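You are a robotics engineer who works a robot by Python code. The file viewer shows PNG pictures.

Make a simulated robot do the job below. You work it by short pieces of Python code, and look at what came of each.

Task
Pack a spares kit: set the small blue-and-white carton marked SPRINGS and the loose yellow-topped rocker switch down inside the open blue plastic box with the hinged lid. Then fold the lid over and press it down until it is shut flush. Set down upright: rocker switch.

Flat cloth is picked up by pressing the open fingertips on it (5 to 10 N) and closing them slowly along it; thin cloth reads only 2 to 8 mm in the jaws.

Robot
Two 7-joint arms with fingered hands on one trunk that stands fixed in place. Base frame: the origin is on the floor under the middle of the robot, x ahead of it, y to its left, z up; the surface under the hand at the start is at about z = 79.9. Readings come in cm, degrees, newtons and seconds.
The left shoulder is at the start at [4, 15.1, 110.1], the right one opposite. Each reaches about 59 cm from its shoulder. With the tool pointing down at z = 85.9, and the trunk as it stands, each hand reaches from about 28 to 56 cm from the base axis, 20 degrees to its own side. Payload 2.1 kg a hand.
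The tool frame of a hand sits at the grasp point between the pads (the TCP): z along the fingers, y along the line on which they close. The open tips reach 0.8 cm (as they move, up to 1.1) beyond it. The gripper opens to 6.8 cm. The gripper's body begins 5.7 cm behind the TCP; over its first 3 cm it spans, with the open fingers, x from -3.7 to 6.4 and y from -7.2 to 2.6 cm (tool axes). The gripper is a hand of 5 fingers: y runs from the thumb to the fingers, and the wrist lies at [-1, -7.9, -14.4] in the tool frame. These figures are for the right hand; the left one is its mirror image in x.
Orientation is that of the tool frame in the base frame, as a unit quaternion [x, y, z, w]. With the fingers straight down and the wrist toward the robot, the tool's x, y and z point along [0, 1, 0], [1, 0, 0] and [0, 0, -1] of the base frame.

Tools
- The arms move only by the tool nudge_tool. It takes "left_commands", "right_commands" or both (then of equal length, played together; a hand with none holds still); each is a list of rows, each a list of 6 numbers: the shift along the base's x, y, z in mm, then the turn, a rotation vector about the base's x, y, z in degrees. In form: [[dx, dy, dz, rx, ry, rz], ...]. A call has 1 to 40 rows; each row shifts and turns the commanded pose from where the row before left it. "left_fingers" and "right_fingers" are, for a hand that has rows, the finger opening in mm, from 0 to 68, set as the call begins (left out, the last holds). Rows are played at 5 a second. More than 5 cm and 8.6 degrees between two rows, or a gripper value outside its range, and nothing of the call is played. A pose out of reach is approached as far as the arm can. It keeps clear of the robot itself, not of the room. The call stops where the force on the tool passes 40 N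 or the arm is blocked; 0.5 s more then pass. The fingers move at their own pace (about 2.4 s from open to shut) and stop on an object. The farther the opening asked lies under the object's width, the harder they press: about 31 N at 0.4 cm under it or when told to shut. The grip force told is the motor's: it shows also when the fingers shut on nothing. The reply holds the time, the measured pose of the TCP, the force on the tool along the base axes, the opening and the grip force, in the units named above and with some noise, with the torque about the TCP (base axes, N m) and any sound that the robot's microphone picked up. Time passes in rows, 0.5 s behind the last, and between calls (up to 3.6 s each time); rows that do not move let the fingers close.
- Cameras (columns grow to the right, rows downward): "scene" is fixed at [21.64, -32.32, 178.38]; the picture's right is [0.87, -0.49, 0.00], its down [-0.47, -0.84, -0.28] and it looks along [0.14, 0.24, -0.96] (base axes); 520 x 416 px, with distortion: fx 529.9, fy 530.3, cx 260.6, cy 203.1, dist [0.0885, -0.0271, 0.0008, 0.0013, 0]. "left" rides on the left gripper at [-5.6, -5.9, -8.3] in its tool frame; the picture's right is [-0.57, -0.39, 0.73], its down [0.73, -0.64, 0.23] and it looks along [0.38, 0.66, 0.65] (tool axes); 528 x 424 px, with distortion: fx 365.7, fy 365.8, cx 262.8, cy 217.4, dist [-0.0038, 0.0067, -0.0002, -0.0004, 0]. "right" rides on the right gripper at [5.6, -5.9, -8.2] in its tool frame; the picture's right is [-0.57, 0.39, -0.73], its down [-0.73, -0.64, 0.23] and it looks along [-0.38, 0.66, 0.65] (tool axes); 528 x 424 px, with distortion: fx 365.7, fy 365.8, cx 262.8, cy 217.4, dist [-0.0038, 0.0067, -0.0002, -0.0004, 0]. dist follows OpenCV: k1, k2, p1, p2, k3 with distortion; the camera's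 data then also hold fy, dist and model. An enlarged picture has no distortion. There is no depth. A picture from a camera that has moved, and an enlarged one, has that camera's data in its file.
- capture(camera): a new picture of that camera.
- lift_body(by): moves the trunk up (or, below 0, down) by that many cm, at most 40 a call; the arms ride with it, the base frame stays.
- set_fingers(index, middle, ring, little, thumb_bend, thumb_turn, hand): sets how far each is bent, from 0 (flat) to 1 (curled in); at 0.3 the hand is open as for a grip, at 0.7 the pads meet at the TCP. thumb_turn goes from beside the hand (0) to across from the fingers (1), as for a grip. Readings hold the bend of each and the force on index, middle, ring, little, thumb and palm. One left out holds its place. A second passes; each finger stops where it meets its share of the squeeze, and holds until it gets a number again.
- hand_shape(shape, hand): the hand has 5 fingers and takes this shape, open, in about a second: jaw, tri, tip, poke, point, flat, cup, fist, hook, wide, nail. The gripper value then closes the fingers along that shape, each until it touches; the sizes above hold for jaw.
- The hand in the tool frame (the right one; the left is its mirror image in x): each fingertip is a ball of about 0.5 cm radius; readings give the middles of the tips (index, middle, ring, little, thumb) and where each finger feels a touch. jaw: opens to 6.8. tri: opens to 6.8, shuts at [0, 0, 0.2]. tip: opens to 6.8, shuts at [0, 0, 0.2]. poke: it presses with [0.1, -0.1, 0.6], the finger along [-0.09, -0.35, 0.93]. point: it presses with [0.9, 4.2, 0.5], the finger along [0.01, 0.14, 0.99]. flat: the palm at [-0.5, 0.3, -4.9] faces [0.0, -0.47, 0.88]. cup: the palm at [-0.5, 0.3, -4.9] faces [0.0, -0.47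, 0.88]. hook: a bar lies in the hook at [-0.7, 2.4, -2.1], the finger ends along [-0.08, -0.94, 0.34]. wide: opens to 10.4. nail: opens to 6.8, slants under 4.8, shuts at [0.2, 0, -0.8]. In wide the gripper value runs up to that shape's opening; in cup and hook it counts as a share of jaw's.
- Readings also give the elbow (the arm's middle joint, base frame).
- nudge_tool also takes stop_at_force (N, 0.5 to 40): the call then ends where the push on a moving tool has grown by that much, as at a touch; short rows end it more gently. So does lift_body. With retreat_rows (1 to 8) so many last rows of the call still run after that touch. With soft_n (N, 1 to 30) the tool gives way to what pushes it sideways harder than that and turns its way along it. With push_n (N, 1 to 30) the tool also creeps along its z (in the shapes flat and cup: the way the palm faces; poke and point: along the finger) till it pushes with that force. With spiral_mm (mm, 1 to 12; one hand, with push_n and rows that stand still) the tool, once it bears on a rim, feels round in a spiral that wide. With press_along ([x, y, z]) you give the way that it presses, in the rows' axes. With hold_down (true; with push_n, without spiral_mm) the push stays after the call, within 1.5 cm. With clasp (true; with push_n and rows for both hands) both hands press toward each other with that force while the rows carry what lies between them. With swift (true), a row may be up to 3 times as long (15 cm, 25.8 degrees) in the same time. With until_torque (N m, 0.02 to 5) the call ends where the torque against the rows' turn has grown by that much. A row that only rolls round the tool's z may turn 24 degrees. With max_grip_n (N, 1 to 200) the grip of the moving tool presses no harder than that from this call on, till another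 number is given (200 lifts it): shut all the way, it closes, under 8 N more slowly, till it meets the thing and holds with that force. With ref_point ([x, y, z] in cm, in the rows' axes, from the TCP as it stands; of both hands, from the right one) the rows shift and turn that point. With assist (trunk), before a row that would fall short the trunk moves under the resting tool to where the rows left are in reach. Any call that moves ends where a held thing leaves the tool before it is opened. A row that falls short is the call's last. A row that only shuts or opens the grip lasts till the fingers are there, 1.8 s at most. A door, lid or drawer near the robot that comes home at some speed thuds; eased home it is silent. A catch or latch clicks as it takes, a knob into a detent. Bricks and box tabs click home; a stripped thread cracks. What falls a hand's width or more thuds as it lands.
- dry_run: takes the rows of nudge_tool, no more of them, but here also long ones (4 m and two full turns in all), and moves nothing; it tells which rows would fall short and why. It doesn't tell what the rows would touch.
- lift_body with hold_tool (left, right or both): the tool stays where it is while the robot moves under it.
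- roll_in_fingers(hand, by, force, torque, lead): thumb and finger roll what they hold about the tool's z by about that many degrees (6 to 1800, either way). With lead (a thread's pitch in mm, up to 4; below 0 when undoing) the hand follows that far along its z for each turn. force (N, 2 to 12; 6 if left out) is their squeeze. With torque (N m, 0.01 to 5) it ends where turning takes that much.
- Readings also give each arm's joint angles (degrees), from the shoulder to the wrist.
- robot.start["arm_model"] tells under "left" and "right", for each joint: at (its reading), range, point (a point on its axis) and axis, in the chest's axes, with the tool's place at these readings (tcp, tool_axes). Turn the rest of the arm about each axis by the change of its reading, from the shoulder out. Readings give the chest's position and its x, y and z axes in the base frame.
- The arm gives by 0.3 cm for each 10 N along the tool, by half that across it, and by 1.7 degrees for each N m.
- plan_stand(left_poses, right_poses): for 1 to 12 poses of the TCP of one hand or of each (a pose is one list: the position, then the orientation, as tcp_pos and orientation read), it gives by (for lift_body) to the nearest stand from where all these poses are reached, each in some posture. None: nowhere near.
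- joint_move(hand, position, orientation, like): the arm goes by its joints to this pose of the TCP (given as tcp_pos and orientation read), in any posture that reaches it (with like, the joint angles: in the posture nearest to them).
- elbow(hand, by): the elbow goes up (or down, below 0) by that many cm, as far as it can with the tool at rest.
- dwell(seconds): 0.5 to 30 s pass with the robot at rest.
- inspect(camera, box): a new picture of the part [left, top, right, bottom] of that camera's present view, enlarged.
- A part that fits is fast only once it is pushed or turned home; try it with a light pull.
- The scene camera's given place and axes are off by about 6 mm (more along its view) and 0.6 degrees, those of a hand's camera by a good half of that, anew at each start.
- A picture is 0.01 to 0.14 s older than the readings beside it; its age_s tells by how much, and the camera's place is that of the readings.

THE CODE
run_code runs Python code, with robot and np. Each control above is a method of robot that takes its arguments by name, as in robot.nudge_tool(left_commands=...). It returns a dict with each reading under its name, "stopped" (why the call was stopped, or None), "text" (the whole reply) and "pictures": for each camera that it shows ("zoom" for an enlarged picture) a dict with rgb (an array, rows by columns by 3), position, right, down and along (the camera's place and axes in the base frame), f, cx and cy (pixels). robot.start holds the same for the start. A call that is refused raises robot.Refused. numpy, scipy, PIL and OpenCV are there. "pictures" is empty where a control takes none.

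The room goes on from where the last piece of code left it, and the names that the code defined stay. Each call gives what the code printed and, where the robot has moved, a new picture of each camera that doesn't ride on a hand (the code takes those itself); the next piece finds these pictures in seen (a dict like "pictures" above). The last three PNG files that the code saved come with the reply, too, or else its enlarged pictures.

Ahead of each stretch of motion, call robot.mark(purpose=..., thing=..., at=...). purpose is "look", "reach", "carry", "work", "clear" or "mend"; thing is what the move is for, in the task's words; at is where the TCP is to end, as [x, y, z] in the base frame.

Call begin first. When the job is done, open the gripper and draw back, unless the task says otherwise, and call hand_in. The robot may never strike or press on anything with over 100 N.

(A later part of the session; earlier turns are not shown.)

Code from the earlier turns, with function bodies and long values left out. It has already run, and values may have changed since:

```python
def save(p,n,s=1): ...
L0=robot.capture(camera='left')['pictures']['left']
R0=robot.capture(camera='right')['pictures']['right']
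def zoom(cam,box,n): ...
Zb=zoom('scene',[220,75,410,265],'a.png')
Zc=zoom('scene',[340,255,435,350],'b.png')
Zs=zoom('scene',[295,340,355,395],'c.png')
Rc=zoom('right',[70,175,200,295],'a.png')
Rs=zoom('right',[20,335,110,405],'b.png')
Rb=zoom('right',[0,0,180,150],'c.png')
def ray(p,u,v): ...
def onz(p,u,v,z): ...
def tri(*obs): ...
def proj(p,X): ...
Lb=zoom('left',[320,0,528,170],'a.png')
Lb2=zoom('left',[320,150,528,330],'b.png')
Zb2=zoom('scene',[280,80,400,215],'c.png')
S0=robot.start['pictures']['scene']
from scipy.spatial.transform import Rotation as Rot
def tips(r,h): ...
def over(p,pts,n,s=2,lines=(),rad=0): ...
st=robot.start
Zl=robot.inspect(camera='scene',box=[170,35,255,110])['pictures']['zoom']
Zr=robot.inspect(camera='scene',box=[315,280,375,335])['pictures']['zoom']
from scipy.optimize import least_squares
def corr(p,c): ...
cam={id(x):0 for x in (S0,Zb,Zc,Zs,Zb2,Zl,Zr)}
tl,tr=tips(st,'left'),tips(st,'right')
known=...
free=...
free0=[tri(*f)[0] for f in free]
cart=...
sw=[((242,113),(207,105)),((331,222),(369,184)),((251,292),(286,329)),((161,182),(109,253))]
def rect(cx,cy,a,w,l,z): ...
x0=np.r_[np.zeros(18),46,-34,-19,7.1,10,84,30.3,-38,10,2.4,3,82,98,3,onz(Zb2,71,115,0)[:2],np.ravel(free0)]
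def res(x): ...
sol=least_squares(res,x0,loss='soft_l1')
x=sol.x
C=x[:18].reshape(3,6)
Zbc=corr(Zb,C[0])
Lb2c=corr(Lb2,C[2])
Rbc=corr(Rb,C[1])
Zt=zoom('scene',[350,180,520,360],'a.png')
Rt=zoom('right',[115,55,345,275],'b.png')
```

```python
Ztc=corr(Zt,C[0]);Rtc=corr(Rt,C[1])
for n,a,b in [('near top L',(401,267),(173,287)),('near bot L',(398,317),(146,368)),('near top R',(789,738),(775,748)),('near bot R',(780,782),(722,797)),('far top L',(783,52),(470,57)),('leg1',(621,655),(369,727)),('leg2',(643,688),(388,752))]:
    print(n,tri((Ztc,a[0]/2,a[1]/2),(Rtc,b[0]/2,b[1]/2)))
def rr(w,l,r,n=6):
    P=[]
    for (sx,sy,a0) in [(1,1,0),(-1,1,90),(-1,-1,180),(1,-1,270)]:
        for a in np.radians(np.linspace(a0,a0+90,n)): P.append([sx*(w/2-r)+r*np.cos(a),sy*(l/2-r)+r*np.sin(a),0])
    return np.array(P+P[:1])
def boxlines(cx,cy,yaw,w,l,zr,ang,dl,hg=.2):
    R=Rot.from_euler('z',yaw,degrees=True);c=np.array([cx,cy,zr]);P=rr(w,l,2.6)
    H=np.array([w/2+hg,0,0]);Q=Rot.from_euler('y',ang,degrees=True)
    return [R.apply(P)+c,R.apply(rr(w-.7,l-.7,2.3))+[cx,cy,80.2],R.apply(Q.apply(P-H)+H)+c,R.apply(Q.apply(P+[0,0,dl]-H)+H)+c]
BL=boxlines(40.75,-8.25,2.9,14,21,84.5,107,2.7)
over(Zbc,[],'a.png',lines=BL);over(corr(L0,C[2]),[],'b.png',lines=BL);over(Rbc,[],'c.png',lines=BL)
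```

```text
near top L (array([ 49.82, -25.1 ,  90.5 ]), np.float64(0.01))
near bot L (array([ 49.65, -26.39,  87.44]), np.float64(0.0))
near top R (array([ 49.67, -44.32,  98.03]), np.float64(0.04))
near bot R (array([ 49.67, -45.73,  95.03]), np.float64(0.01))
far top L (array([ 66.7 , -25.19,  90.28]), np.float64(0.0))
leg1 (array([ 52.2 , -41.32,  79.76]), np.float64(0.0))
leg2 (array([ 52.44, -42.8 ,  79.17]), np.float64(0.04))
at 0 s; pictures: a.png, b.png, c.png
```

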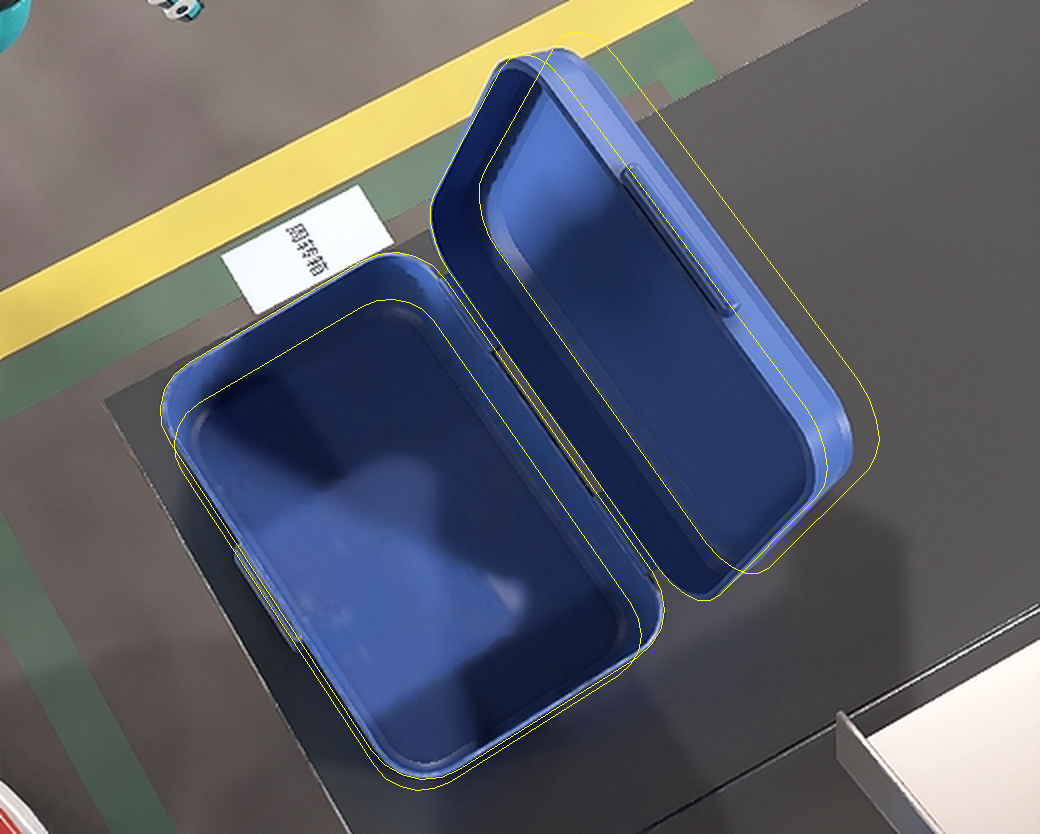

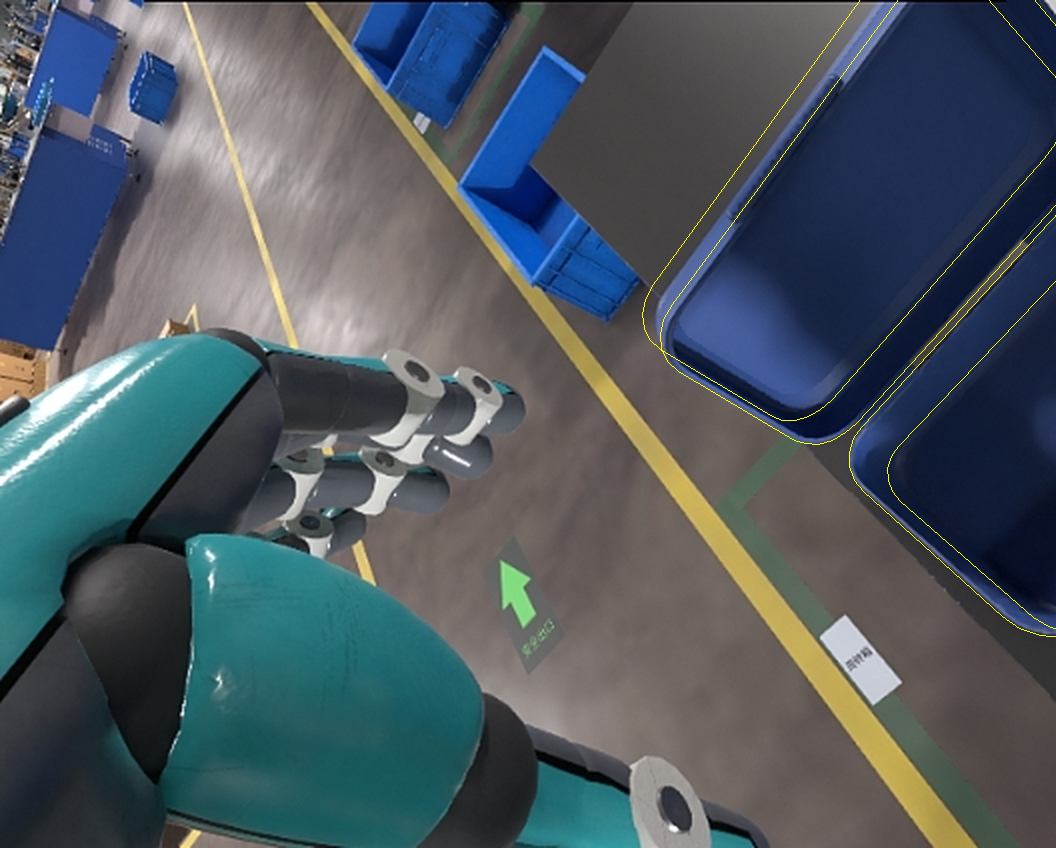

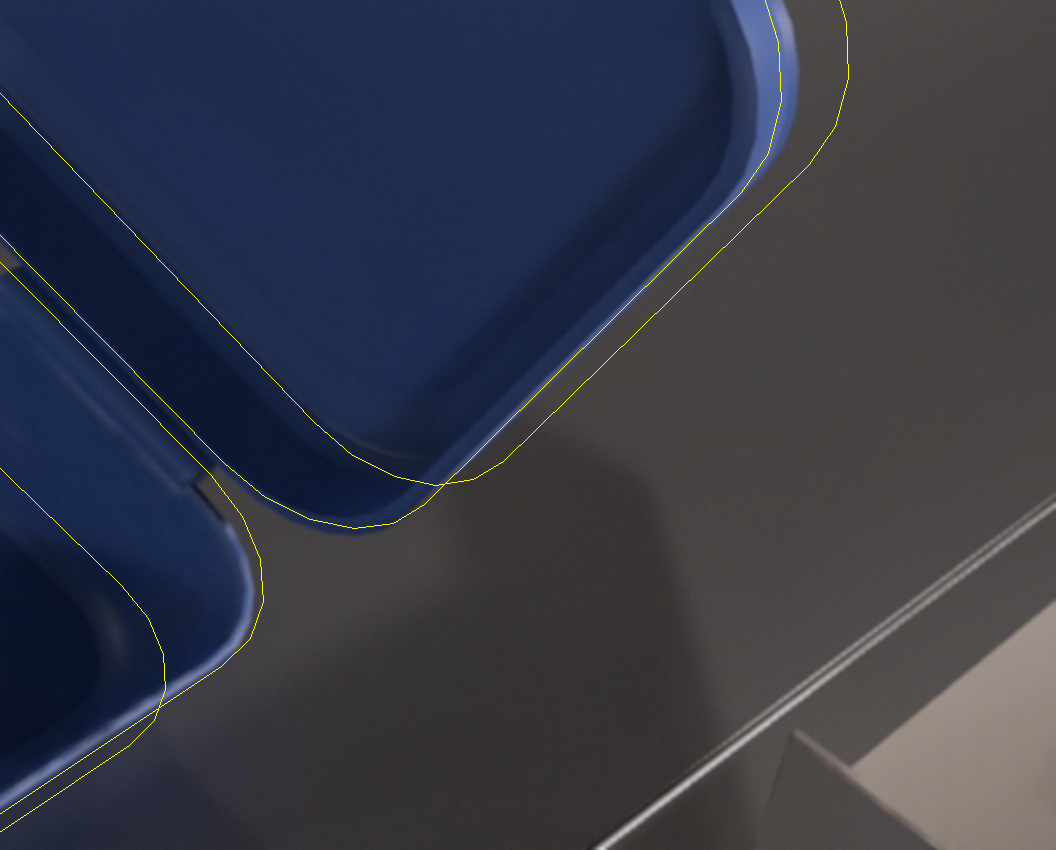

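```python
Rd=Rot.from_matrix(np.array([[0,1,0],[1,0,0],[0,0,-1]]).T)
def ori(yaw=0,pitch=0,roll=0):
    # pitch>0: fingers point forward
    return Rot.from_euler('z',yaw,degrees=True)*Rot.from_euler('y',-pitch,degrees=True)*Rot.from_euler('x',roll,degrees=True)*Rd
def pose(p,R): return [float(a) for a in list(p)+list(R.as_quat())]
P={'cg':pose([46.1,-33.8,81.0],ori(-19)),'cp':pose([40.6,-4.2,81.3],ori(3)),'cup':pose([40.6,-4.2,89],ori(3)),'sg':pose([30.3,-37.9,81.3],ori(10)),'sp':pose([41,-13,81.5],ori(3)),
'lid0':pose([52,-7.7,96],ori(3)),'lid1':pose([52,-7.7,96],ori(3,25)),'lid2':pose([36,-8.4,88],ori(3))}
for k,v in P.items(): print(k,robot.plan_stand(right_poses=[v])['text'])
print(robot.plan_stand(right_poses=list(P.values()))['text'])
def rows_to(cur,wps):
    p,R=cur;out=[]
    for q,Q in wps:
        out.append([float(a) for a in list((np.array(q)-p)*10)+list((Q*R.inv()).as_rotvec(degrees=True))]);p,R=np.array(q,float),Q
    return out
cur=(np.array(st['right_tcp_pos']),Rot.from_quat(st['right_orientation']))
print(robot.dry_run(right_commands=rows_to(cur,[([41,-32.2,92],ori(-19)),([42.5,-32.7,85],ori(-19)),([46.1,-33.8,84],ori(-19)),([46.1,-33.8,81],ori(-19)),([41,-32,84],ori(-19)),([40.6,-25,89],ori(-10)),([40.6,-4.2,89],ori(3)),([40.6,-4.2,81.3],ori(3)),([40.6,-4.2,89],ori(3)),([30.3,-37.9,89],ori(10)),([30.3,-37.9,81.3],ori(10))]))['text'])
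```

```text
cg by: -20.0
cp by: 0.0
cup by: 0.0
sg by: -10.0
sp by: 0.0
lid0 by: None
lid1 by: -10.0
lid2 by: 0.0
by: None
right hand would fall short: row 3, 4, 5, 7, 8, 9, 10 (row 3: joint 1, 2 at its end (1 is at the shoulder); short by 2.5 cm and 0.0 degrees; another posture of the arm reaches the last pose; with assist the robot looks for a place from which the rows are in reach)
right fingertips at the last pose, as now bent (base frame): [[33.8, -36.7, 81.1], [34.1, -37.8, 81.0], [34.3, -38.9, 81.3], [34.2, -39.9, 82.5], [26.3, -38.5, 81.2]]
at 0 s; pictures: scene
```

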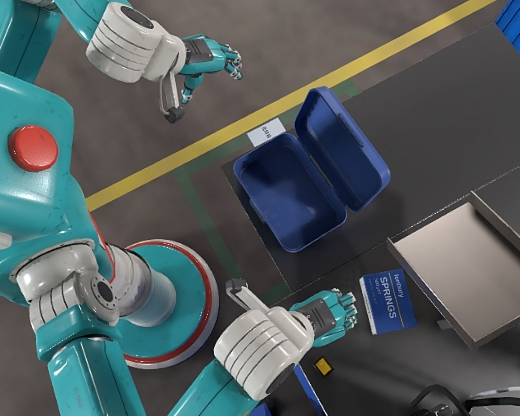

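```python
AM=st['arm_model'];ch_p=np.array(st['chest position']);ch_R=np.array(st['chest axes']).T
def rodr(a,t):
    K=np.array([[0,-a[2],a[1]],[a[2],0,-a[0]],[-a[1],a[0],0]]);return np.eye(3)+np.sin(t)*K+(1-np.cos(t))*K@K
def fk(h,q,dz=0):
    m=AM[h];R=np.eye(3);t=np.zeros(3);pts=[]
    for i in range(7):
        a=np.array(m['axis'][i]);a/=np.linalg.norm(a);p=np.array(m['point'][i]);pts.append(R@p+t)
        Q=rodr(a,np.radians(q[i]-m['at'][i]));t=R@(p-Q@p)+t;R=R@Q
    W=lambda v:ch_R@v+ch_p+[0,0,dz]
    return W(R@np.array(m['tcp'])+t),ch_R@R@np.array(m['tool_axes']).T,np.array([W(p) for p in pts])
for h in('left','right'):print(fk(h,st[h+'_joint angles']))
def ik(h,p,R,q0,dz=0,w=.002):
    rg=np.array(AM[h]['range']);Rm=R.as_matrix()
    def f(q):
        a,B,_=fk(h,q,dz);return np.r_[a-p,(B-Rm).ravel()*15,(q-q0)*w]
    s=least_squares(f,np.clip(q0,rg[:,0]+3.1,rg[:,1]-3.1),bounds=(rg[:,0]+3,rg[:,1]-3),max_nfev=60)
    return s.x,np.linalg.norm(s.fun[:12])
rng=np.random.default_rng(0)
for k in ('cg','cp','sg'):
  for dz in (-10,-16,-22):
    v=P[k];q,e=ik('right',np.array(v[:3]),Rot.from_quat(v[3:]),np.array(st['right_joint angles']),dz)
    print(k,dz,q.round(0),round(e,2),'elbow',fk('right',q,dz)[2][3],'wrist',fk('right',q,dz)[2][5])
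```

```text
(array([ 32.32,   1.17, 116.22]), array([[-0.,  1.,  0.],
       [ 1.,  0.,  0.],
       [ 0.,  0., -1.]]), array([[  3.96,   9.14, 110.11],
       [  3.96,  15.06, 110.11],
       [  8.78,  17.47, 113.83],
       [ 20.51,  20.77, 123.41],
       [ 23.04,  15.25, 126.75],
       [ 24.36,   2.15, 130.59],
       [ 27.68,   2.15, 126.2 ]]))
(array([ 29.32, -30.11, 114.05]), array([[-0.,  1.,  0.],
       [ 1.,  0.,  0.],
       [ 0.,  0., -1.]]), array([[  3.96,  -9.19, 110.1 ],
       [  3.96, -15.11, 110.1 ],
       [  3.3 , -21.23, 112.33],
       [  3.92, -35.28, 118.84],
       [  9.68, -35.47, 122.69],
       [ 21.35, -31.1 , 128.4 ],
       [ 24.68, -31.1 , 124.02]]))
cg -10 [ 59.  46. -32.  62.  42. -68.  19.] 0.0 elbow [ 18.32 -29.86  92.37] wrist [ 38.28 -32.16  95.38]
cg -16 [-52. 135.  26.  64. 112. -35.  29.] 0.0 elbow [ 18.93 -29.66 101.01] wrist [ 38.28 -32.16  95.38]
cg -22 [-45. 137.  29.  59. 117. -45.  23.] 0.0 elbow [ 18.25 -29.2   97.07] wrist [ 38.28 -32.16  95.38]
cp -10 [-63. 144.  54. 113.  54. -49.  91.] 4.41 elbow [ 22.02 -26.28 105.79] wrist [ 30.84 -10.23  97.  ]
cp -16 [-63. 144.  67. 110.  65. -60.  80.] 2.7 elbow [ 21.99 -26.05 100.32] wrist [31.41 -8.62 95.88]
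cp -22 [-63. 144.  81. 106.  73. -71.  71.] 2.21 elbow [ 21.86 -25.92  94.89] wrist [31.55 -8.07 95.33]
sg -10 [-16.  66.  33.  97.  79. -67. -18.] 0.0 elbow [  3.2  -35.6   92.17] wrist [ 22.67 -40.25  95.68]
sg -16 [ -7.  69.  38.  98.  80. -81. -14.] 0.0 elbow [  4.6  -36.04  87.4 ] wrist [ 22.67 -40.25  95.68]
sg -22 [  6.  77.  34.  95.  85. -89. -11.] 0.0 elbow [  6.12 -36.68  84.44] wrist [ 22.67 -40.25  95.68]
at 0 s; pictures: none, as the robot has not moved
```

```python
qn=np.array([50,60,0,80,50,-50,10.])
P['pre']=pose([40,-31.7,92],ori(-19));P['lid3']=pose([53,-7.7,96],ori(3,40));P['lidmid']=pose([44,-8,97],ori(3,30));P['press']=pose([35,-8.4,88],ori(3,20))
for dz in (-6,-10,-14,-20):
  for k in P:
    v=P[k];q,e=ik('right',np.array(v[:3]),Rot.from_quat(v[3:]),qn,dz)
    print(k,dz,q.round(0),round(e,2),'elbow',fk('right',q,dz)[2][3],'wrist',fk('right',q,dz)[2][5])
print(robot.plan_stand(right_poses=[P[k] for k in ('cg','cp','cup','sg','sp','lid3','lidmid','press')])['text'])
for pit in (0,5,10,15): print(pit,robot.plan_stand(right_poses=[pose([46.1,-33.8,81.0],ori(-19,pit))])['text'])
```

```text
cg -6 [ 52.  39. -21.  57.  34. -63.  14.] 0.0 elbow [ 18.41 -28.2   93.94] wrist [ 38.28 -32.16  95.38]
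cp -6 [ 44.  14. -42.  98.  13. -89.  40.] 0.0 elbow [ 19.06 -18.83  88.56] wrist [32.74 -5.61 95.68]
cup -6 [  57.   15.  -42.  102.   23. -102.   43.] 0.0 elbow [ 22.19 -19.12  92.48] wrist [ 32.74  -5.61 103.38]
sg -6 [ 31.  97. -55.  94. 112. -26. -25.] 0.01 elbow [  5.03 -37.04 105.23] wrist [ 22.67 -40.24  95.68]
sp -6 [ 40.  30. -33. 102.  26. -83.  33.] 0.0 elbow [ 17.02 -24.94  89.4 ] wrist [ 33.14 -14.41  95.88]
lid0 -6 [ 87.   3. -34.  41.  27. -81.  17.] 0.0 elbow [ 25.93 -14.67 103.29] wrist [ 44.13  -9.11 110.38]
lid1 -6 [ 66.  13. -33.  80.  13. -71.  29.] 0.0 elbow [ 23.86 -18.54  95.41] wrist [ 38.81  -9.39 105.68]
lid2 -6 [  48.   28.  -38.  122.   28. -106.   46.] 0.0 elbow [ 19.13 -23.87  90.81] wrist [ 28.14  -9.81 102.38]
pre -6 [ 49.  56. -17.  96.  45. -90.  30.] 0.0 elbow [ 14.58 -32.86  96.65] wrist [ 32.18 -30.06 106.38]
lid3 -6 [ 55.  10. -28.  85.  -2. -56.  29.] 0.0 elbow [ 22.12 -17.87  92.02] wrist [ 37.76  -9.49 101.92]
lidmid -6 [ 54.  22. -33. 116.   9. -87.  37.] 0.0 elbow [ 20.98 -21.84  91.91] wrist [ 30.02  -9.73 105.49]
press -6 [ 29.  27. -35. 137.   3. -94.  42.] 0.0 elbow [ 14.12 -23.91  86.7 ] wrist [ 22.71 -10.04  98.8 ]
cg -10 [ 56.  41. -21.  62.  35. -71.  15.] 0.0 elbow [ 18.65 -28.9   91.29] wrist [ 38.28 -32.16  95.38]
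cp -10 [ 51.  15. -42. 101.  18. -96.  41.] 0.0 elbow [ 20.7  -19.1   86.42] wrist [32.74 -5.61 95.68]
cup -10 [  65.   14.  -41.  102.   29. -108.   44.] 0.0 elbow [ 23.63 -18.94  91.06] wrist [ 32.74  -5.61 103.38]
sg -10 [ 41. 101. -57.  97. 110. -33. -21.] 0.0 elbow [  3.86 -36.95 102.62] wrist [ 22.67 -40.24  95.68]
sp -10 [ 47.  32. -34. 106.  30. -90.  34.] 0.0 elbow [ 18.45 -25.4   87.16] wrist [ 33.14 -14.41  95.88]
lid0 -10 [ 97.  -1. -32.  30.  27. -81.  13.] 0.01 elbow [ 25.68 -13.46 103.07] wrist [ 44.13  -9.11 110.38]
lid1 -10 [ 73.  12. -34.  78.  16. -76.  28.] 0.0 elbow [ 24.83 -18.42  94.03] wrist [ 38.81  -9.39 105.68]
lid2 -10 [  58.   28.  -38.  122.   36. -112.   49.] 0.0 elbow [ 21.12 -23.85  89.49] wrist [ 28.14  -9.81 102.38]
pre -10 [ 59.  55. -18.  93.  46. -97.  27.] 0.0 elbow [ 16.   -32.58  94.36] wrist [ 32.18 -30.06 106.38]
lid3 -10 [ 63.  11. -29.  85.   3. -62.  29.] 0.0 elbow [ 23.46 -18.24  90.44] wrist [ 37.76  -9.49 101.92]
lidmid -10 [ 63.  22. -33. 114.  15. -93.  37.] 0.0 elbow [ 22.76 -21.82  90.88] wrist [ 30.02  -9.73 105.49]
press -10 [  41.   28.  -35.  139.   11. -104.   45.] 0.0 elbow [ 17.36 -24.13  85.18] wrist [ 22.71 -10.04  98.8 ]
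cg -14 [ 62.  43. -22.  64.  36. -78.  15.] 0.0 elbow [ 19.24 -29.22  88.95] wrist [ 38.28 -32.16  95.38]
cp -14 [  58.   15.  -42.  102.   24. -103.   43.] 0.0 elbow [ 22.31 -19.12  84.67] wrist [32.74 -5.61 95.68]
cup -14 [  73.   13.  -40.   99.   33. -112.   44.] 0.0 elbow [ 24.77 -18.56  89.91] wrist [ 32.74  -5.61 103.38]
sg -14 [ 47. 103. -54.  98. 110. -43. -18.] 0.0 elbow [  2.99 -36.83  99.38] wrist [ 22.67 -40.24  95.68]
sp -14 [ 54.  32. -34. 107.  35. -97.  35.] 0.0 elbow [ 19.94 -25.56  85.2 ] wrist [ 33.14 -14.41  95.88]
lid0 -14 [109.  -4. -38.  14.  36. -77.  10.] 0.6 elbow [ 24.5  -12.08 103.32] wrist [ 43.44  -9.21 110.08]
lid1 -14 [ 81.  11. -34.  74.  20. -79.  27.] 0.0 elbow [ 25.53 -18.    92.96] wrist [ 38.81  -9.39 105.68]
lid2 -14 [  72.   32.  -44.  120.   48. -112.   56.] 0.0 elbow [ 22.64 -25.06  90.14] wrist [ 28.14  -9.81 102.38]
pre -14 [  70.   53.  -20.   89.   46. -104.   24.] 0.0 elbow [ 17.59 -31.95  92.37] wrist [ 32.18 -30.06 106.38]
lid3 -14 [ 71.  12. -30.  83.   7. -66.  29.] 0.0 elbow [ 24.59 -18.29  89.2 ] wrist [ 37.76  -9.49 101.92]
lidmid -14 [ 73.  21. -34. 110.  20. -97.  37.] 0.0 elbow [ 24.1  -21.56  90.08] wrist [ 30.02  -9.73 105.49]
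press -14 [  53.   28.  -35.  139.   20. -112.   48.] 0.0 elbow [ 20.23 -24.09  84.34] wrist [ 22.71 -10.04  98.8 ]
cg -20 [ 73.  42. -23.  62.  36. -86.  12.] 0.0 elbow [ 20.5  -29.02  86.06] wrist [ 38.28 -32.16  95.38]
cp -20 [  70.   14.  -41.  100.   31. -110.   44.] 0.0 elbow [ 24.33 -18.75  82.67] wrist [32.74 -5.61 95.68]
cup -20 [  90.   15.  -46.   91.   47. -112.   48.] 0.0 elbow [ 25.58 -19.11  90.  ] wrist [ 32.74  -5.61 103.38]
sg -20 [ 53. 103. -43.  96. 108. -59. -15.] 0.0 elbow [  2.76 -36.77  93.64] wrist [ 22.67 -40.25  95.68]
sp -20 [  67.   31.  -33.  105.   42. -105.   36.] 0.0 elbow [ 22.04 -25.24  82.76] wrist [ 33.14 -14.41  95.88]
lid0 -20 [118.  -2. -56.  14.  54. -80.  11.] 2.46 elbow [ 23.44 -12.22  99.87] wrist [ 41.43  -9.51 108.91]
lid1 -20 [ 94.   8. -33.  62.  23. -81.  23.] 0.0 elbow [ 25.81 -16.78  91.94] wrist [ 38.81  -9.39 105.68]
lid2 -20 [  90.   33.  -50.  112.   62. -112.   59.] 0.0 elbow [ 23.43 -25.32  90.14] wrist [ 28.14  -9.81 102.38]
pre -20 [  87.   47.  -24.   78.   42. -112.   18.] 0.0 elbow [ 19.72 -30.44  90.34] wrist [ 32.18 -30.06 106.38]
lid3 -20 [ 83.  11. -31.  76.  13. -71.  27.] 0.0 elbow [ 25.67 -17.8   87.87] wrist [ 37.76  -9.49 101.92]
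lidmid -20 [  87.   18.  -33.  101.   26. -101.   35.] 0.0 elbow [ 25.2  -20.72  89.1 ] wrist [ 30.02  -9.73 105.49]
press -20 [  79.   35.  -44.  134.   42. -112.   61.] 0.0 elbow [ 22.57 -26.29  86.61] wrist [ 22.71 -10.04  98.81]
by: -10.0
0 by: -20.0
5 by: -20.0
10 by: -20.0
15 by: -20.0
at 0 s; pictures: scene
```

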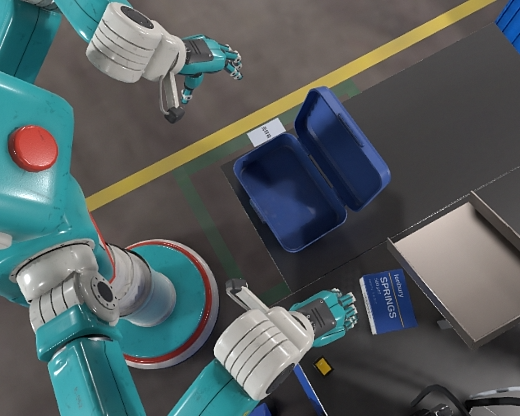

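```python
for k in P:
    v=P[k];q,e=ik('right',np.array(v[:3]),Rot.from_quat(v[3:]),np.array([35,45,-20,90,45,-70,20.]),0)
    print(k,q.round(0),round(e,2),'elbow',fk('right',q)[2][3],'wrist',fk('right',q)[2][5])
q0=np.array(st['right_joint angles'])
for seed in ([30,60,-10,95,55,-75,25.],[35,50,-20,95,45,-75,25.]):
  q1,e=ik('right',np.array([38.5,-31.0,93]),ori(-19),np.array(seed));print(q1,e)
  for t in np.linspace(0,1,7):
    a,B,pts=fk('right',q0+(q1-q0)*t);print(a,B[:,2],pts[3])
```

```text
cg [ 52.  35. -25.  42.  35. -48.  11.] 0.0 elbow [ 19.07 -26.67  99.08] wrist [ 38.28 -32.15  95.38]
cp [ 37.  13. -43.  89.   8. -76.  40.] 0.0 elbow [ 17.14 -18.29  92.79] wrist [32.74 -5.61 95.68]
cup [ 47.  15. -42.  99.  16. -92.  41.] 0.0 elbow [ 19.77 -19.01  95.33] wrist [ 32.74  -5.61 103.38]
sg [ -5.  49.  21.  85.  68. -61. -32.] 0.0 elbow [  4.01 -32.23  96.3 ] wrist [ 22.67 -40.24  95.68]
sp [ 33.  27. -34.  94.  20. -70.  31.] 0.0 elbow [ 15.35 -23.91  93.48] wrist [ 33.14 -14.41  95.88]
lid0 [ 78.   5. -38.  46.  27. -74.  20.] 0.0 elbow [ 25.47 -15.52 105.56] wrist [ 44.13  -9.11 110.38]
lid1 [ 57.  13. -35.  79.   8. -62.  32.] 0.0 elbow [ 22.28 -18.75  98.5 ] wrist [ 38.81  -9.39 105.68]
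lid2 [ 35.  26. -38. 118.  18. -95.  42.] 0.0 elbow [ 15.9  -23.46  93.64] wrist [ 28.14  -9.81 102.38]
pre [ 37.  54. -15.  95.  40. -80.  30.] 0.0 elbow [ 13.04 -32.4  100.  ] wrist [ 32.18 -30.06 106.38]
lid3 [ 48.  10. -29.  81.  -8. -45.  35.] 0.0 elbow [ 20.32 -17.83  95.67] wrist [ 37.76  -9.49 101.92]
lidmid [ 41.  21. -33. 115.   1. -76.  37.] 0.0 elbow [ 17.93 -21.79  94.49] wrist [ 30.02  -9.73 105.49]
press [ 16.  27. -34. 130.  -7. -77.  41.] 0.0 elbow [  9.91 -23.58  90.7 ] wrist [ 22.71 -10.04  98.8 ]
[ 33.83  58.32 -14.03 102.    43.12 -82.01  35.14] 0.0019269977626618121
[ 29.32 -30.11 114.05] [ 0.  0. -1.] [  3.92 -35.28 118.84]
[ 30.62 -32.85 110.66] [ 0.01  0.02 -1.  ] [  4.72 -36.37 115.65]
[ 31.97 -34.58 106.89] [ 0.    0.03 -1.  ] [  5.79 -36.9  112.41]
[ 33.43 -35.25 102.99] [-0.    0.04 -1.  ] [  7.08 -36.85 109.2 ]
[ 35.01 -34.84  99.22] [-0.01  0.04 -1.  ] [  8.57 -36.24 106.14]
[ 36.71 -33.4   95.82] [-0.01  0.02 -1.  ] [ 10.19 -35.07 103.3 ]
[ 38.5 -31.   93. ] [-0. -0. -1.] [ 11.9  -33.38 100.78]
[ 33.66  57.95 -13.54 102.    42.85 -82.3   34.83] 0.0019126471104914907
[ 29.32 -30.11 114.05] [ 0.  0. -1.] [  3.92 -35.28 118.84]
[ 30.62 -32.85 110.67] [ 0.01  0.02 -1.  ] [  4.73 -36.37 115.64]
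[ 31.98 -34.59 106.9 ] [ 0.    0.03 -1.  ] [  5.8  -36.9  112.37]
[ 33.44 -35.25 102.99] [-0.    0.04 -1.  ] [  7.1  -36.85 109.14]
[ 35.02 -34.84  99.22] [-0.01  0.03 -1.  ] [  8.59 -36.22 106.06]
[ 36.72 -33.4   95.81] [-0.01  0.02 -1.  ] [ 10.22 -35.03 103.21]
[ 38.5 -31.   93. ] [-0. -0. -1.] [ 11.92 -33.31 100.67]
at 0 s; pictures: none, as the robot has not moved
```

```python
robot.mark(purpose='reach',thing='carton marked SPRINGS',at=[46.1,-33.6,81.0])
r=robot.hand_shape(shape='wide',hand='right')
r=robot.joint_move(hand='right',position=[38.5,-31.0,93.0],orientation=[float(a) for a in ori(-19).as_quat()],like=[float(a) for a in q1])
def rep(r,h='right'):
    print('stopped:',r['stopped'])
    print('\n'.join(l for l in r['text'].split('\n') if not l.startswith('left' if h=='right' else 'right')))
rep(r)
R1=robot.capture(camera='right')['pictures']['right']
CT=rect(*x[18:24]);CB=CT.copy();CB[:,2]=79.9
chute=np.array([[49.8,-25.1,90.5],[49.65,-26.4,87.44],[49.67,-45.73,95.03],[49.67,-44.3,98.03],[49.8,-25.1,90.5]])
cl=[CT[[0,1,2,3,0]],np.array([CT[0],CB[0],CB[3],CT[3]]),chute]
over(corr(R1,C[1]),tips(r,'right'),'a.png',lines=cl,rad=.5)
```

```text
stopped: None
clock: 3.5
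right_tcp_pos: [38.43, -30.97, 93.06]
right_orientation: [0.814, 0.581, -0.001, -0.001]
right_wrist_force: [-0.5, -0.3, 1.0]
right_torque: [-0.02, -0.03, 0.01]
right_opening: 9.55
right_finger_force: 0.0
right_shape: wide
right_bend: [0.08, 0.14, 0.1, 0.0, 0.0, 1.0]
right_finger forces: [0.1, 0.0, 0.0, 0.0, 0.0, 0.1]
right_fingertips: [[0.46, 5.73, -0.94], [-0.7, 5.65, -0.84], [-1.74, 5.72, -1.07], [-2.94, 5.08, -2.51], [0.01, -5.61, -0.96]]
right_joint angles: [32.5, 58.8, -12.5, 103.7, 43.5, -82.8, 35.5]
right_elbow: [11.48, -33.76, 100.75]
trunk travel left (down, up): [-34.1, 56.2]
chest position: [2.44, -0.16, 110.3]
chest axes: [[0.9958, 0.0002, -0.0915], [0.0, 1.0, 0.0015], [0.0915, -0.0015, 0.9958]]
at 4 s; pictures: scene, a.png
```

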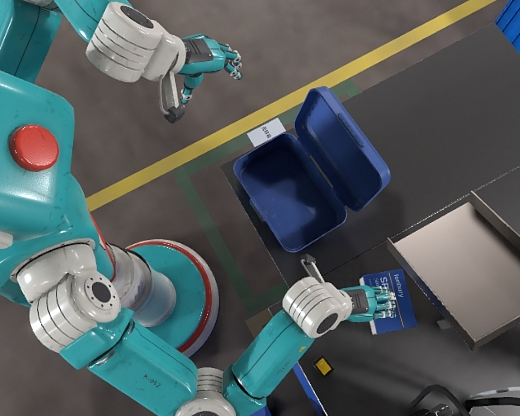

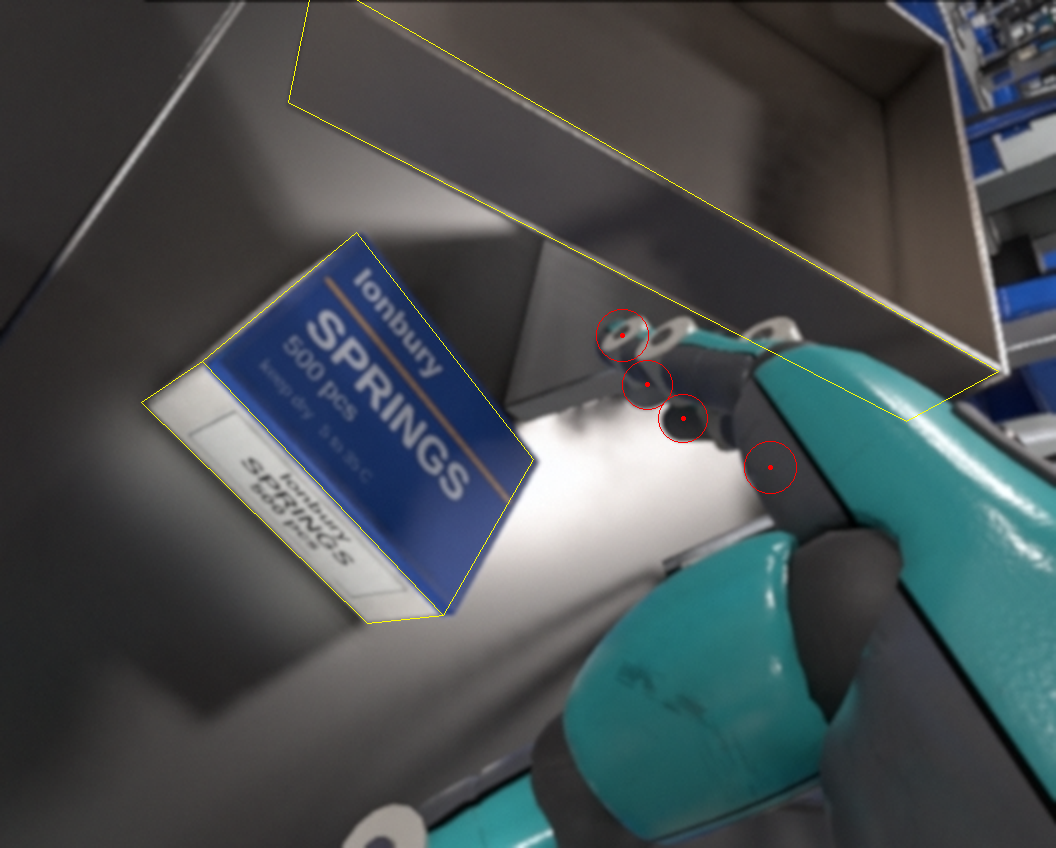

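```python
def curp(r,h='right'): return np.array(r[h+'_tcp_pos']),Rot.from_quat(r[h+'_orientation'])
p,R=curp(r)
def toolplane(pic,u,v,xt,p,R):
    o,d=ray(pic,u,v);o=R.inv().apply(o-p);d=R.inv().apply(d);return o+d*(xt-o[0])/d[0]
R1c=corr(R1,C[1])
for n,u,v,xt in [('idx dip',628,331,1.0),('idx pip',672,333,1.1),('mid pip',772,332,-.1),('idx mcp',765,370,1.3)]: print(n,toolplane(R1c,u/2,v/2,xt,p,R))
Z1=robot.inspect(camera='scene',box=[330,265,430,345])['pictures']['zoom']
over(corr(Z1,C[0]),tips(r,'right'),'a.png',lines=cl,rad=.5)
```

```text
idx dip [ 1.    4.54 -1.86]
idx pip [ 1.1   3.62 -3.08]
mid pip [-0.1   4.89 -3.92]
idx mcp [ 1.3   1.39 -5.1 ]
at 6 s; pictures: a.png
```

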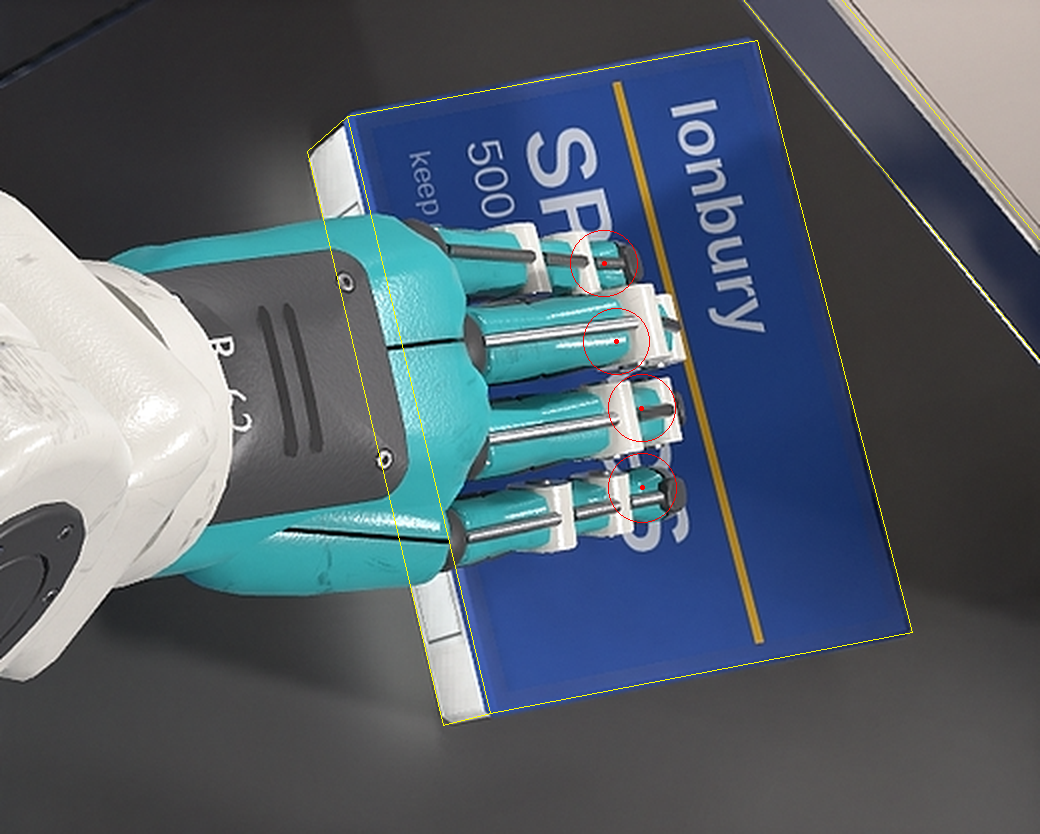

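```python
p0,Q0=curp(st);R0c=corr(R0,C[1])
for n,u,v,xt in [('idx dip',559,391,1.0),('idx pip',618,379,1.1),('thumb ip',378,770,.55),('thumb mcp',540,740,0.3)]: print(n,toolplane(R0c,u/2,v/2,xt,p0,Q0))
from scipy.interpolate import PchipInterpolator
from scipy.spatial.transform import Slerp
def path(cur,wps,step=2.0,astep=6,ease=True):
    ps=np.array([cur[0]]+[w[0] for w in wps],float);Rs=Rot.concatenate([cur[1]]+[w[1] for w in wps])
    steps=np.array([w[2] if len(w)>2 else step for w in wps])
    d=np.maximum(np.linalg.norm(np.diff(ps,axis=0),axis=1)/steps,np.degrees((Rs[1:]*Rs[:-1].inv()).magnitude())/astep)
    s=np.r_[0,np.cumsum(d)];n=int(np.ceil(s[-1]))+(1 if ease else 0)
    w=np.ones(n)
    if ease and n>2:w[0]=w[-1]=.5
    t=np.minimum(np.cumsum(w)/w.sum()*s[-1],s[-1])
    f=PchipInterpolator(s,ps);g=Slerp(s,Rs)
    return rows_to(cur,[(f(a),g(a)) for a in t])
O=ori(-19);ey=O.apply([0,1,0]);ex=O.apply([1,0,0])
G=np.array([46.05,-34.2,82.4])+ex*.5
at=lambda b,z:np.r_[(G+ey*b)[:2],z]
rows=path(curp(r),[(at(-4.2,86.5),O,2.2),(at(-2,84.8),O,1.4),(at(-.3,84.1),O,1.0),(at(0,82.4),O,.8)])
print(G,np.cumsum(np.array(rows)[:,:3],0)/10+curp(r)[0])
print(robot.dry_run(right_commands=rows)['text'])
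```

```text
idx dip [ 1.    3.27 -0.86]
idx pip [ 1.1   2.8  -2.35]
thumb ip [ 0.55 -3.33 -0.96]
thumb mcp [ 0.3  -2.71 -2.92]
[ 46.21 -33.73  82.4 ] [[ 38.96 -31.17  91.9 ]
 [ 40.   -31.55  89.82]
 [ 41.03 -31.93  88.08]
 [ 42.04 -32.29  86.72]
 [ 43.06 -32.65  85.71]
 [ 44.06 -32.98  84.96]
 [ 45.03 -33.32  84.52]
 [ 45.85 -33.6   84.2 ]
 [ 46.08 -33.68  83.65]
 [ 46.2  -33.72  82.86]
 [ 46.21 -33.73  82.4 ]]
every row is in reach
right fingertips at the last pose, as now bent (base frame): [[51.8, -35.2, 83.3], [51.4, -36.3, 83.3], [51.1, -37.3, 83.5], [50.1, -38.3, 84.9], [41.0, -31.9, 83.3]]
at 8 s; pictures: scene
```

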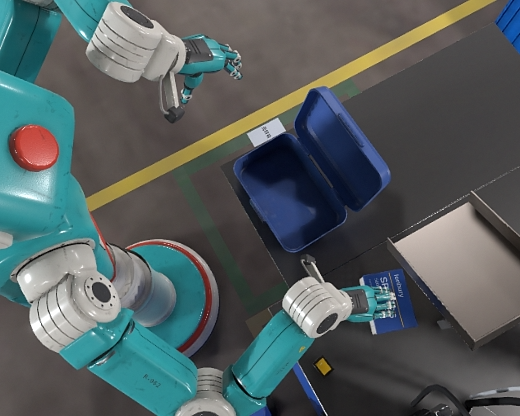

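```python
robot.mark(purpose='reach',thing='carton marked SPRINGS',at=[float(a) for a in G])
r=robot.nudge_tool(right_commands=rows);rep(r)
if r['stopped'] is None and np.linalg.norm(r['right_wrist_force'])<3 and np.linalg.norm(curp(r)[0]-G)<.5:
    r=robot.nudge_tool(right_commands=[[0]*6]*3,right_fingers=55,max_grip_n=16);rep(r)
R2=robot.capture(camera='right')['pictures']['right']
over(corr(R2,C[1]),tips(r,'right'),'a.png',lines=cl,rad=.5)
```

```text
stopped: None
clock: 10.2
right_tcp_pos: [46.28, -33.83, 82.6]
right_orientation: [0.813, 0.582, 0.0, -0.001]
right_wrist_force: [-5.2, 0.1, 10.4]
right_torque: [0.1, 0.25, 0.01]
right_opening: 9.54
right_finger_force: 0.0
right_shape: wide
right_bend: [0.08, 0.14, 0.1, 0.0, 0.0, 1.0]
right_finger forces: [0.1, 0.0, 0.0, 0.1, 9.9, 0.1]
right_fingertips: [[0.46, 5.73, -0.94], [-0.7, 5.65, -0.84], [-1.74, 5.72, -1.07], [-2.94, 5.08, -2.51], [0.02, -5.57, -1.18]]
right_touch: [-, -, -, -, [0.0, -3.84, -1.91]]
right_joint angles: [51.3, 36.6, -24.1, 47.6, 35.1, -52.9, 12.0]
right_elbow: [18.7, -27.62, 99.44]
right joints allow a turn about the tool's z of: [50.0, -20.0]
trunk travel left (down, up): [-34.1, 56.2]
chest position: [2.12, -0.06, 110.2]
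chest axes: [[0.996, -0.0001, -0.0895], [0.0001, 1.0, 0.0], [0.0895, 0.0, 0.996]]
at 10 s; pictures: scene, a.png
```

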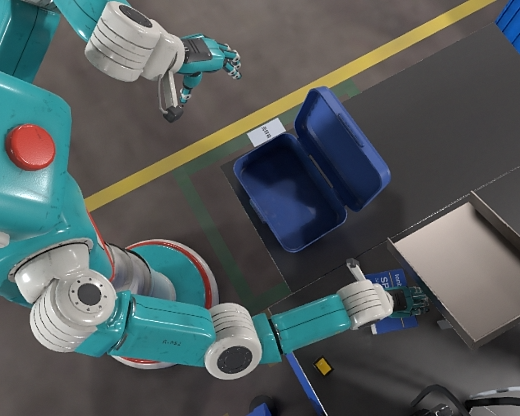

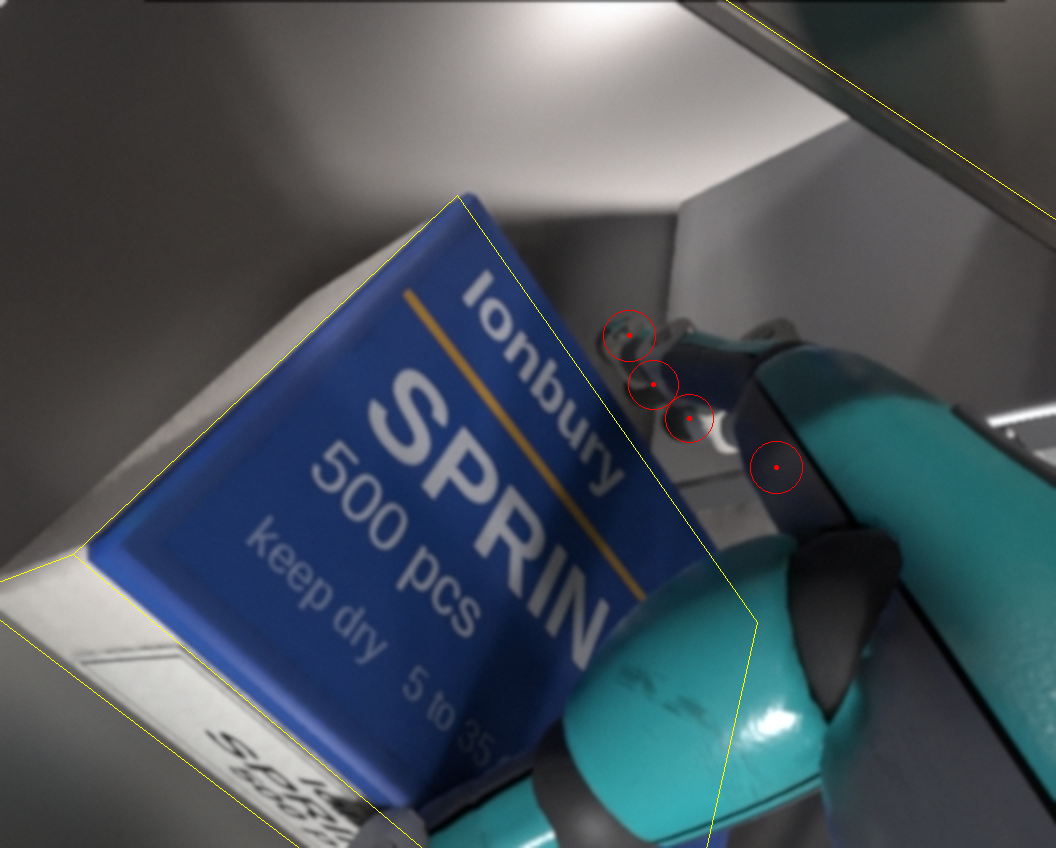

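```python
p,R=curp(r)
for nm,cc in (('raw',np.zeros(6)),('corr',C[1])):
    a,b=corr(R1,cc),corr(R2,cc)
    for u,v in [((204,362),(88,548)),((358,232),(469,189)),((142,403),(-22,598)),((327,278),(407,291))]:
        X,e=tri((a,u[0]/2,u[1]/2),(b,v[0]/2,v[1]/2));print(nm,X,e,R.inv().apply(X-p))
```

```text
raw [ 44.22 -28.22  83.76] 0.02 [ 4.65 -3.76 -1.15]
raw [ 50.45 -30.29  84.48] 0.01 [ 4.7   2.8  -1.88]
raw [ 44.13 -28.21  79.88] 0.05 [ 4.63 -3.84  2.73]
raw [ 48.61 -30.13  84.06] 0.01 [ 4.25  1.01 -1.45]
corr [ 44.37 -28.36  83.63] 0.0 [ 4.57 -3.57 -1.02]
corr [ 50.49 -30.37  84.5 ] 0.03 [ 4.64  2.87 -1.9 ]
corr [ 44.25 -28.34  79.76] 0.04 [ 4.54 -3.68  2.85]
corr [ 48.76 -30.27  83.97] 0.03 [ 4.17  1.2  -1.37]
at 10 s; pictures: none, as the robot has not moved
```

```python
G2=G-ey*1.05+[0,0,.2]
robot.mark(purpose='reach',thing='carton marked SPRINGS',at=[float(a) for a in G2])
d=(G2-G)*10
r=robot.nudge_tool(right_commands=[[d[0]/2,d[1]/2,d[2],0,0,0],[d[0]/2,d[1]/2,0,0,0,0]],max_grip_n=16);rep(r)
if r['stopped'] is None and np.linalg.norm(r['right_wrist_force'])<4:
    r=robot.set_fingers(hand='right',index=0.05,middle=.45,ring=.45,thumb_bend=.5);rep(r)
R3=robot.capture(camera='right')['pictures']['right']
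over(corr(R3,C[1]),tips(r,'right'),'a.png',lines=cl,rad=.5)
```

```text
stopped: None
clock: 11.1
right_tcp_pos: [45.51, -33.52, 82.51]
right_orientation: [0.814, 0.582, 0.001, 0.0]
right_wrist_force: [1.6, 0.7, -0.1]
right_torque: [-0.01, 0.01, 0.02]
right_opening: 9.53
right_finger_force: 0.1
right_shape: wide
right_bend: [0.08, 0.14, 0.1, 0.0, 0.0, 1.0]
right_finger forces: [0.8, 0.0, 0.1, 0.1, 0.1, 0.0]
right_fingertips: [[0.46, 5.73, -0.94], [-0.7, 5.65, -0.84], [-1.74, 5.72, -1.07], [-2.94, 5.08, -2.51], [-0.01, -5.62, -1.03]]
right_touch: [[0.56, 4.12, -2.01], -, -, -, -]
right_joint angles: [45.7, 39.4, -23.1, 57.4, 34.2, -55.6, 17.0]
right_elbow: [17.08, -28.04, 98.2]
right joints allow a turn about the tool's z of: [60.0, -30.0]
trunk travel left (down, up): [-34.1, 56.2]
chest position: [2.36, -0.08, 110.26]
chest axes: [[0.9958, 0.0003, -0.092], [-0.0002, 1.0, 0.0013], [0.092, -0.0013, 0.9958]]
stopped: None
clock: 12.2
right_tcp_pos: [45.52, -33.4, 82.62]
right_orientation: [0.814, 0.581, 0.002, 0.002]
right_wrist_force: [-0.3, 0.8, 2.7]
right_mean force: [-0.31, 0.33, 0.95]
right_torque: [-0.12, -0.12, -0.02]
right_opening: 8.54
right_finger_force: 10.0
right_shape: fingers
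right_bend: [0.05, 0.25, 0.24, 0.0, 0.0, 1.0]
right_finger forces: [0.0, 3.7, 6.7, 0.0, 10.1, 0.0]
right_fingertips: [[0.65, 5.95, -1.17], [-0.78, 4.45, -0.08], [-1.96, 4.66, -0.4], [-2.94, 5.08, -2.51], [-0.62, -3.9, -0.05]]
right_touch: [-, [-0.76, 4.18, -0.18], [-1.95, 4.19, -1.87], -, [-0.47, -2.79, -1.84]]
right_joint angles: [45.8, 39.4, -23.1, 57.4, 34.2, -55.5, 17.0]
right_elbow: [17.08, -28.04, 98.2]
trunk travel left (down, up): [-34.1, 56.2]
chest position: [2.31, -0.03, 110.27]
chest axes: [[0.9958, 0.0001, -0.0915], [0.0, 1.0, 0.0008], [0.0915, -0.0008, 0.9958]]
at 12 s; pictures: scene, a.png
```

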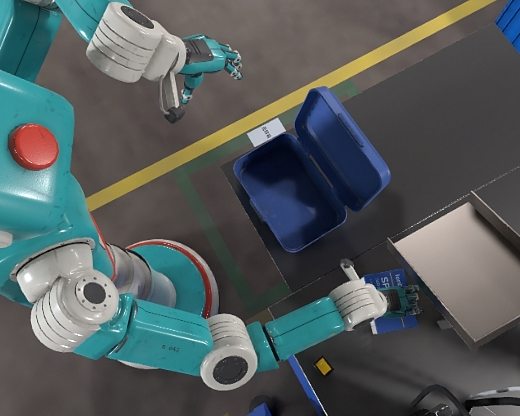

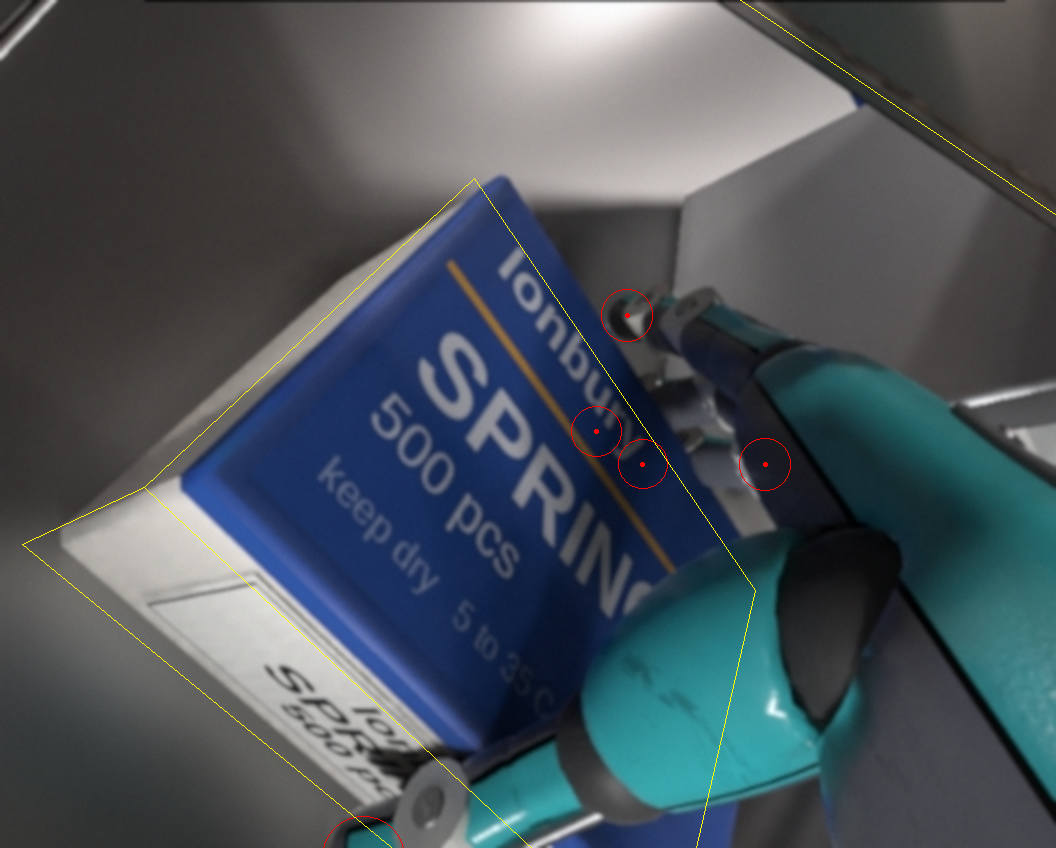

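```python
robot.mark(purpose='carry',thing='carton marked SPRINGS',at=[40.0,-4.0,83.0])
c=curp(r);c0=c[0]
rows=path(c,[(c0+[-.1,0,1.0],c[1],.6),(c0+[-1.5,.4,1.8],c[1],1.0),(c0+[-4.3,1.2,2.8],c[1],1.3)])
r=robot.nudge_tool(right_commands=rows);rep(r)
R4=robot.capture(camera='right')['pictures']['right']
over(corr(R4,C[1]),tips(r,'right'),'a.png',rad=.5)
```

```text
stopped: None
clock: 14.0
right_tcp_pos: [41.05, -32.32, 85.29]
right_orientation: [0.813, 0.582, 0.002, 0.0]
right_wrist_force: [-0.1, 0.4, -1.2]
right_torque: [0.0, 0.0, 0.0]
right_opening: 8.51
right_finger_force: 8.9
right_shape: fingers
right_bend: [0.05, 0.27, 0.25, 0.0, 0.0, 1.0]
right_finger forces: [0.1, 3.3, 5.9, 0.1, 8.7, 0.0]
right_fingertips: [[0.65, 5.95, -1.17], [-0.85, 4.32, -0.13], [-2.01, 4.41, -0.34], [-2.94, 5.08, -2.51], [-0.71, -3.81, -0.07]]
right_touch: [-, [-0.77, 4.01, 0.0], [-2.01, 4.07, -1.77], -, [-0.72, -2.89, -1.9]]
right_joint angles: [30.9, 50.1, -17.3, 86.1, 35.8, -66.5, 29.2]
right_elbow: [12.86, -31.41, 97.97]
right joints allow a turn about the tool's z of: [100.0, -70.0]
trunk travel left (down, up): [-34.1, 56.2]
chest position: [2.35, -0.12, 110.26]
chest axes: [[0.9958, 0.0001, -0.0919], [0.0, 1.0, 0.0016], [0.0919, -0.0016, 0.9958]]
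at 14 s; pictures: scene, a.png
```

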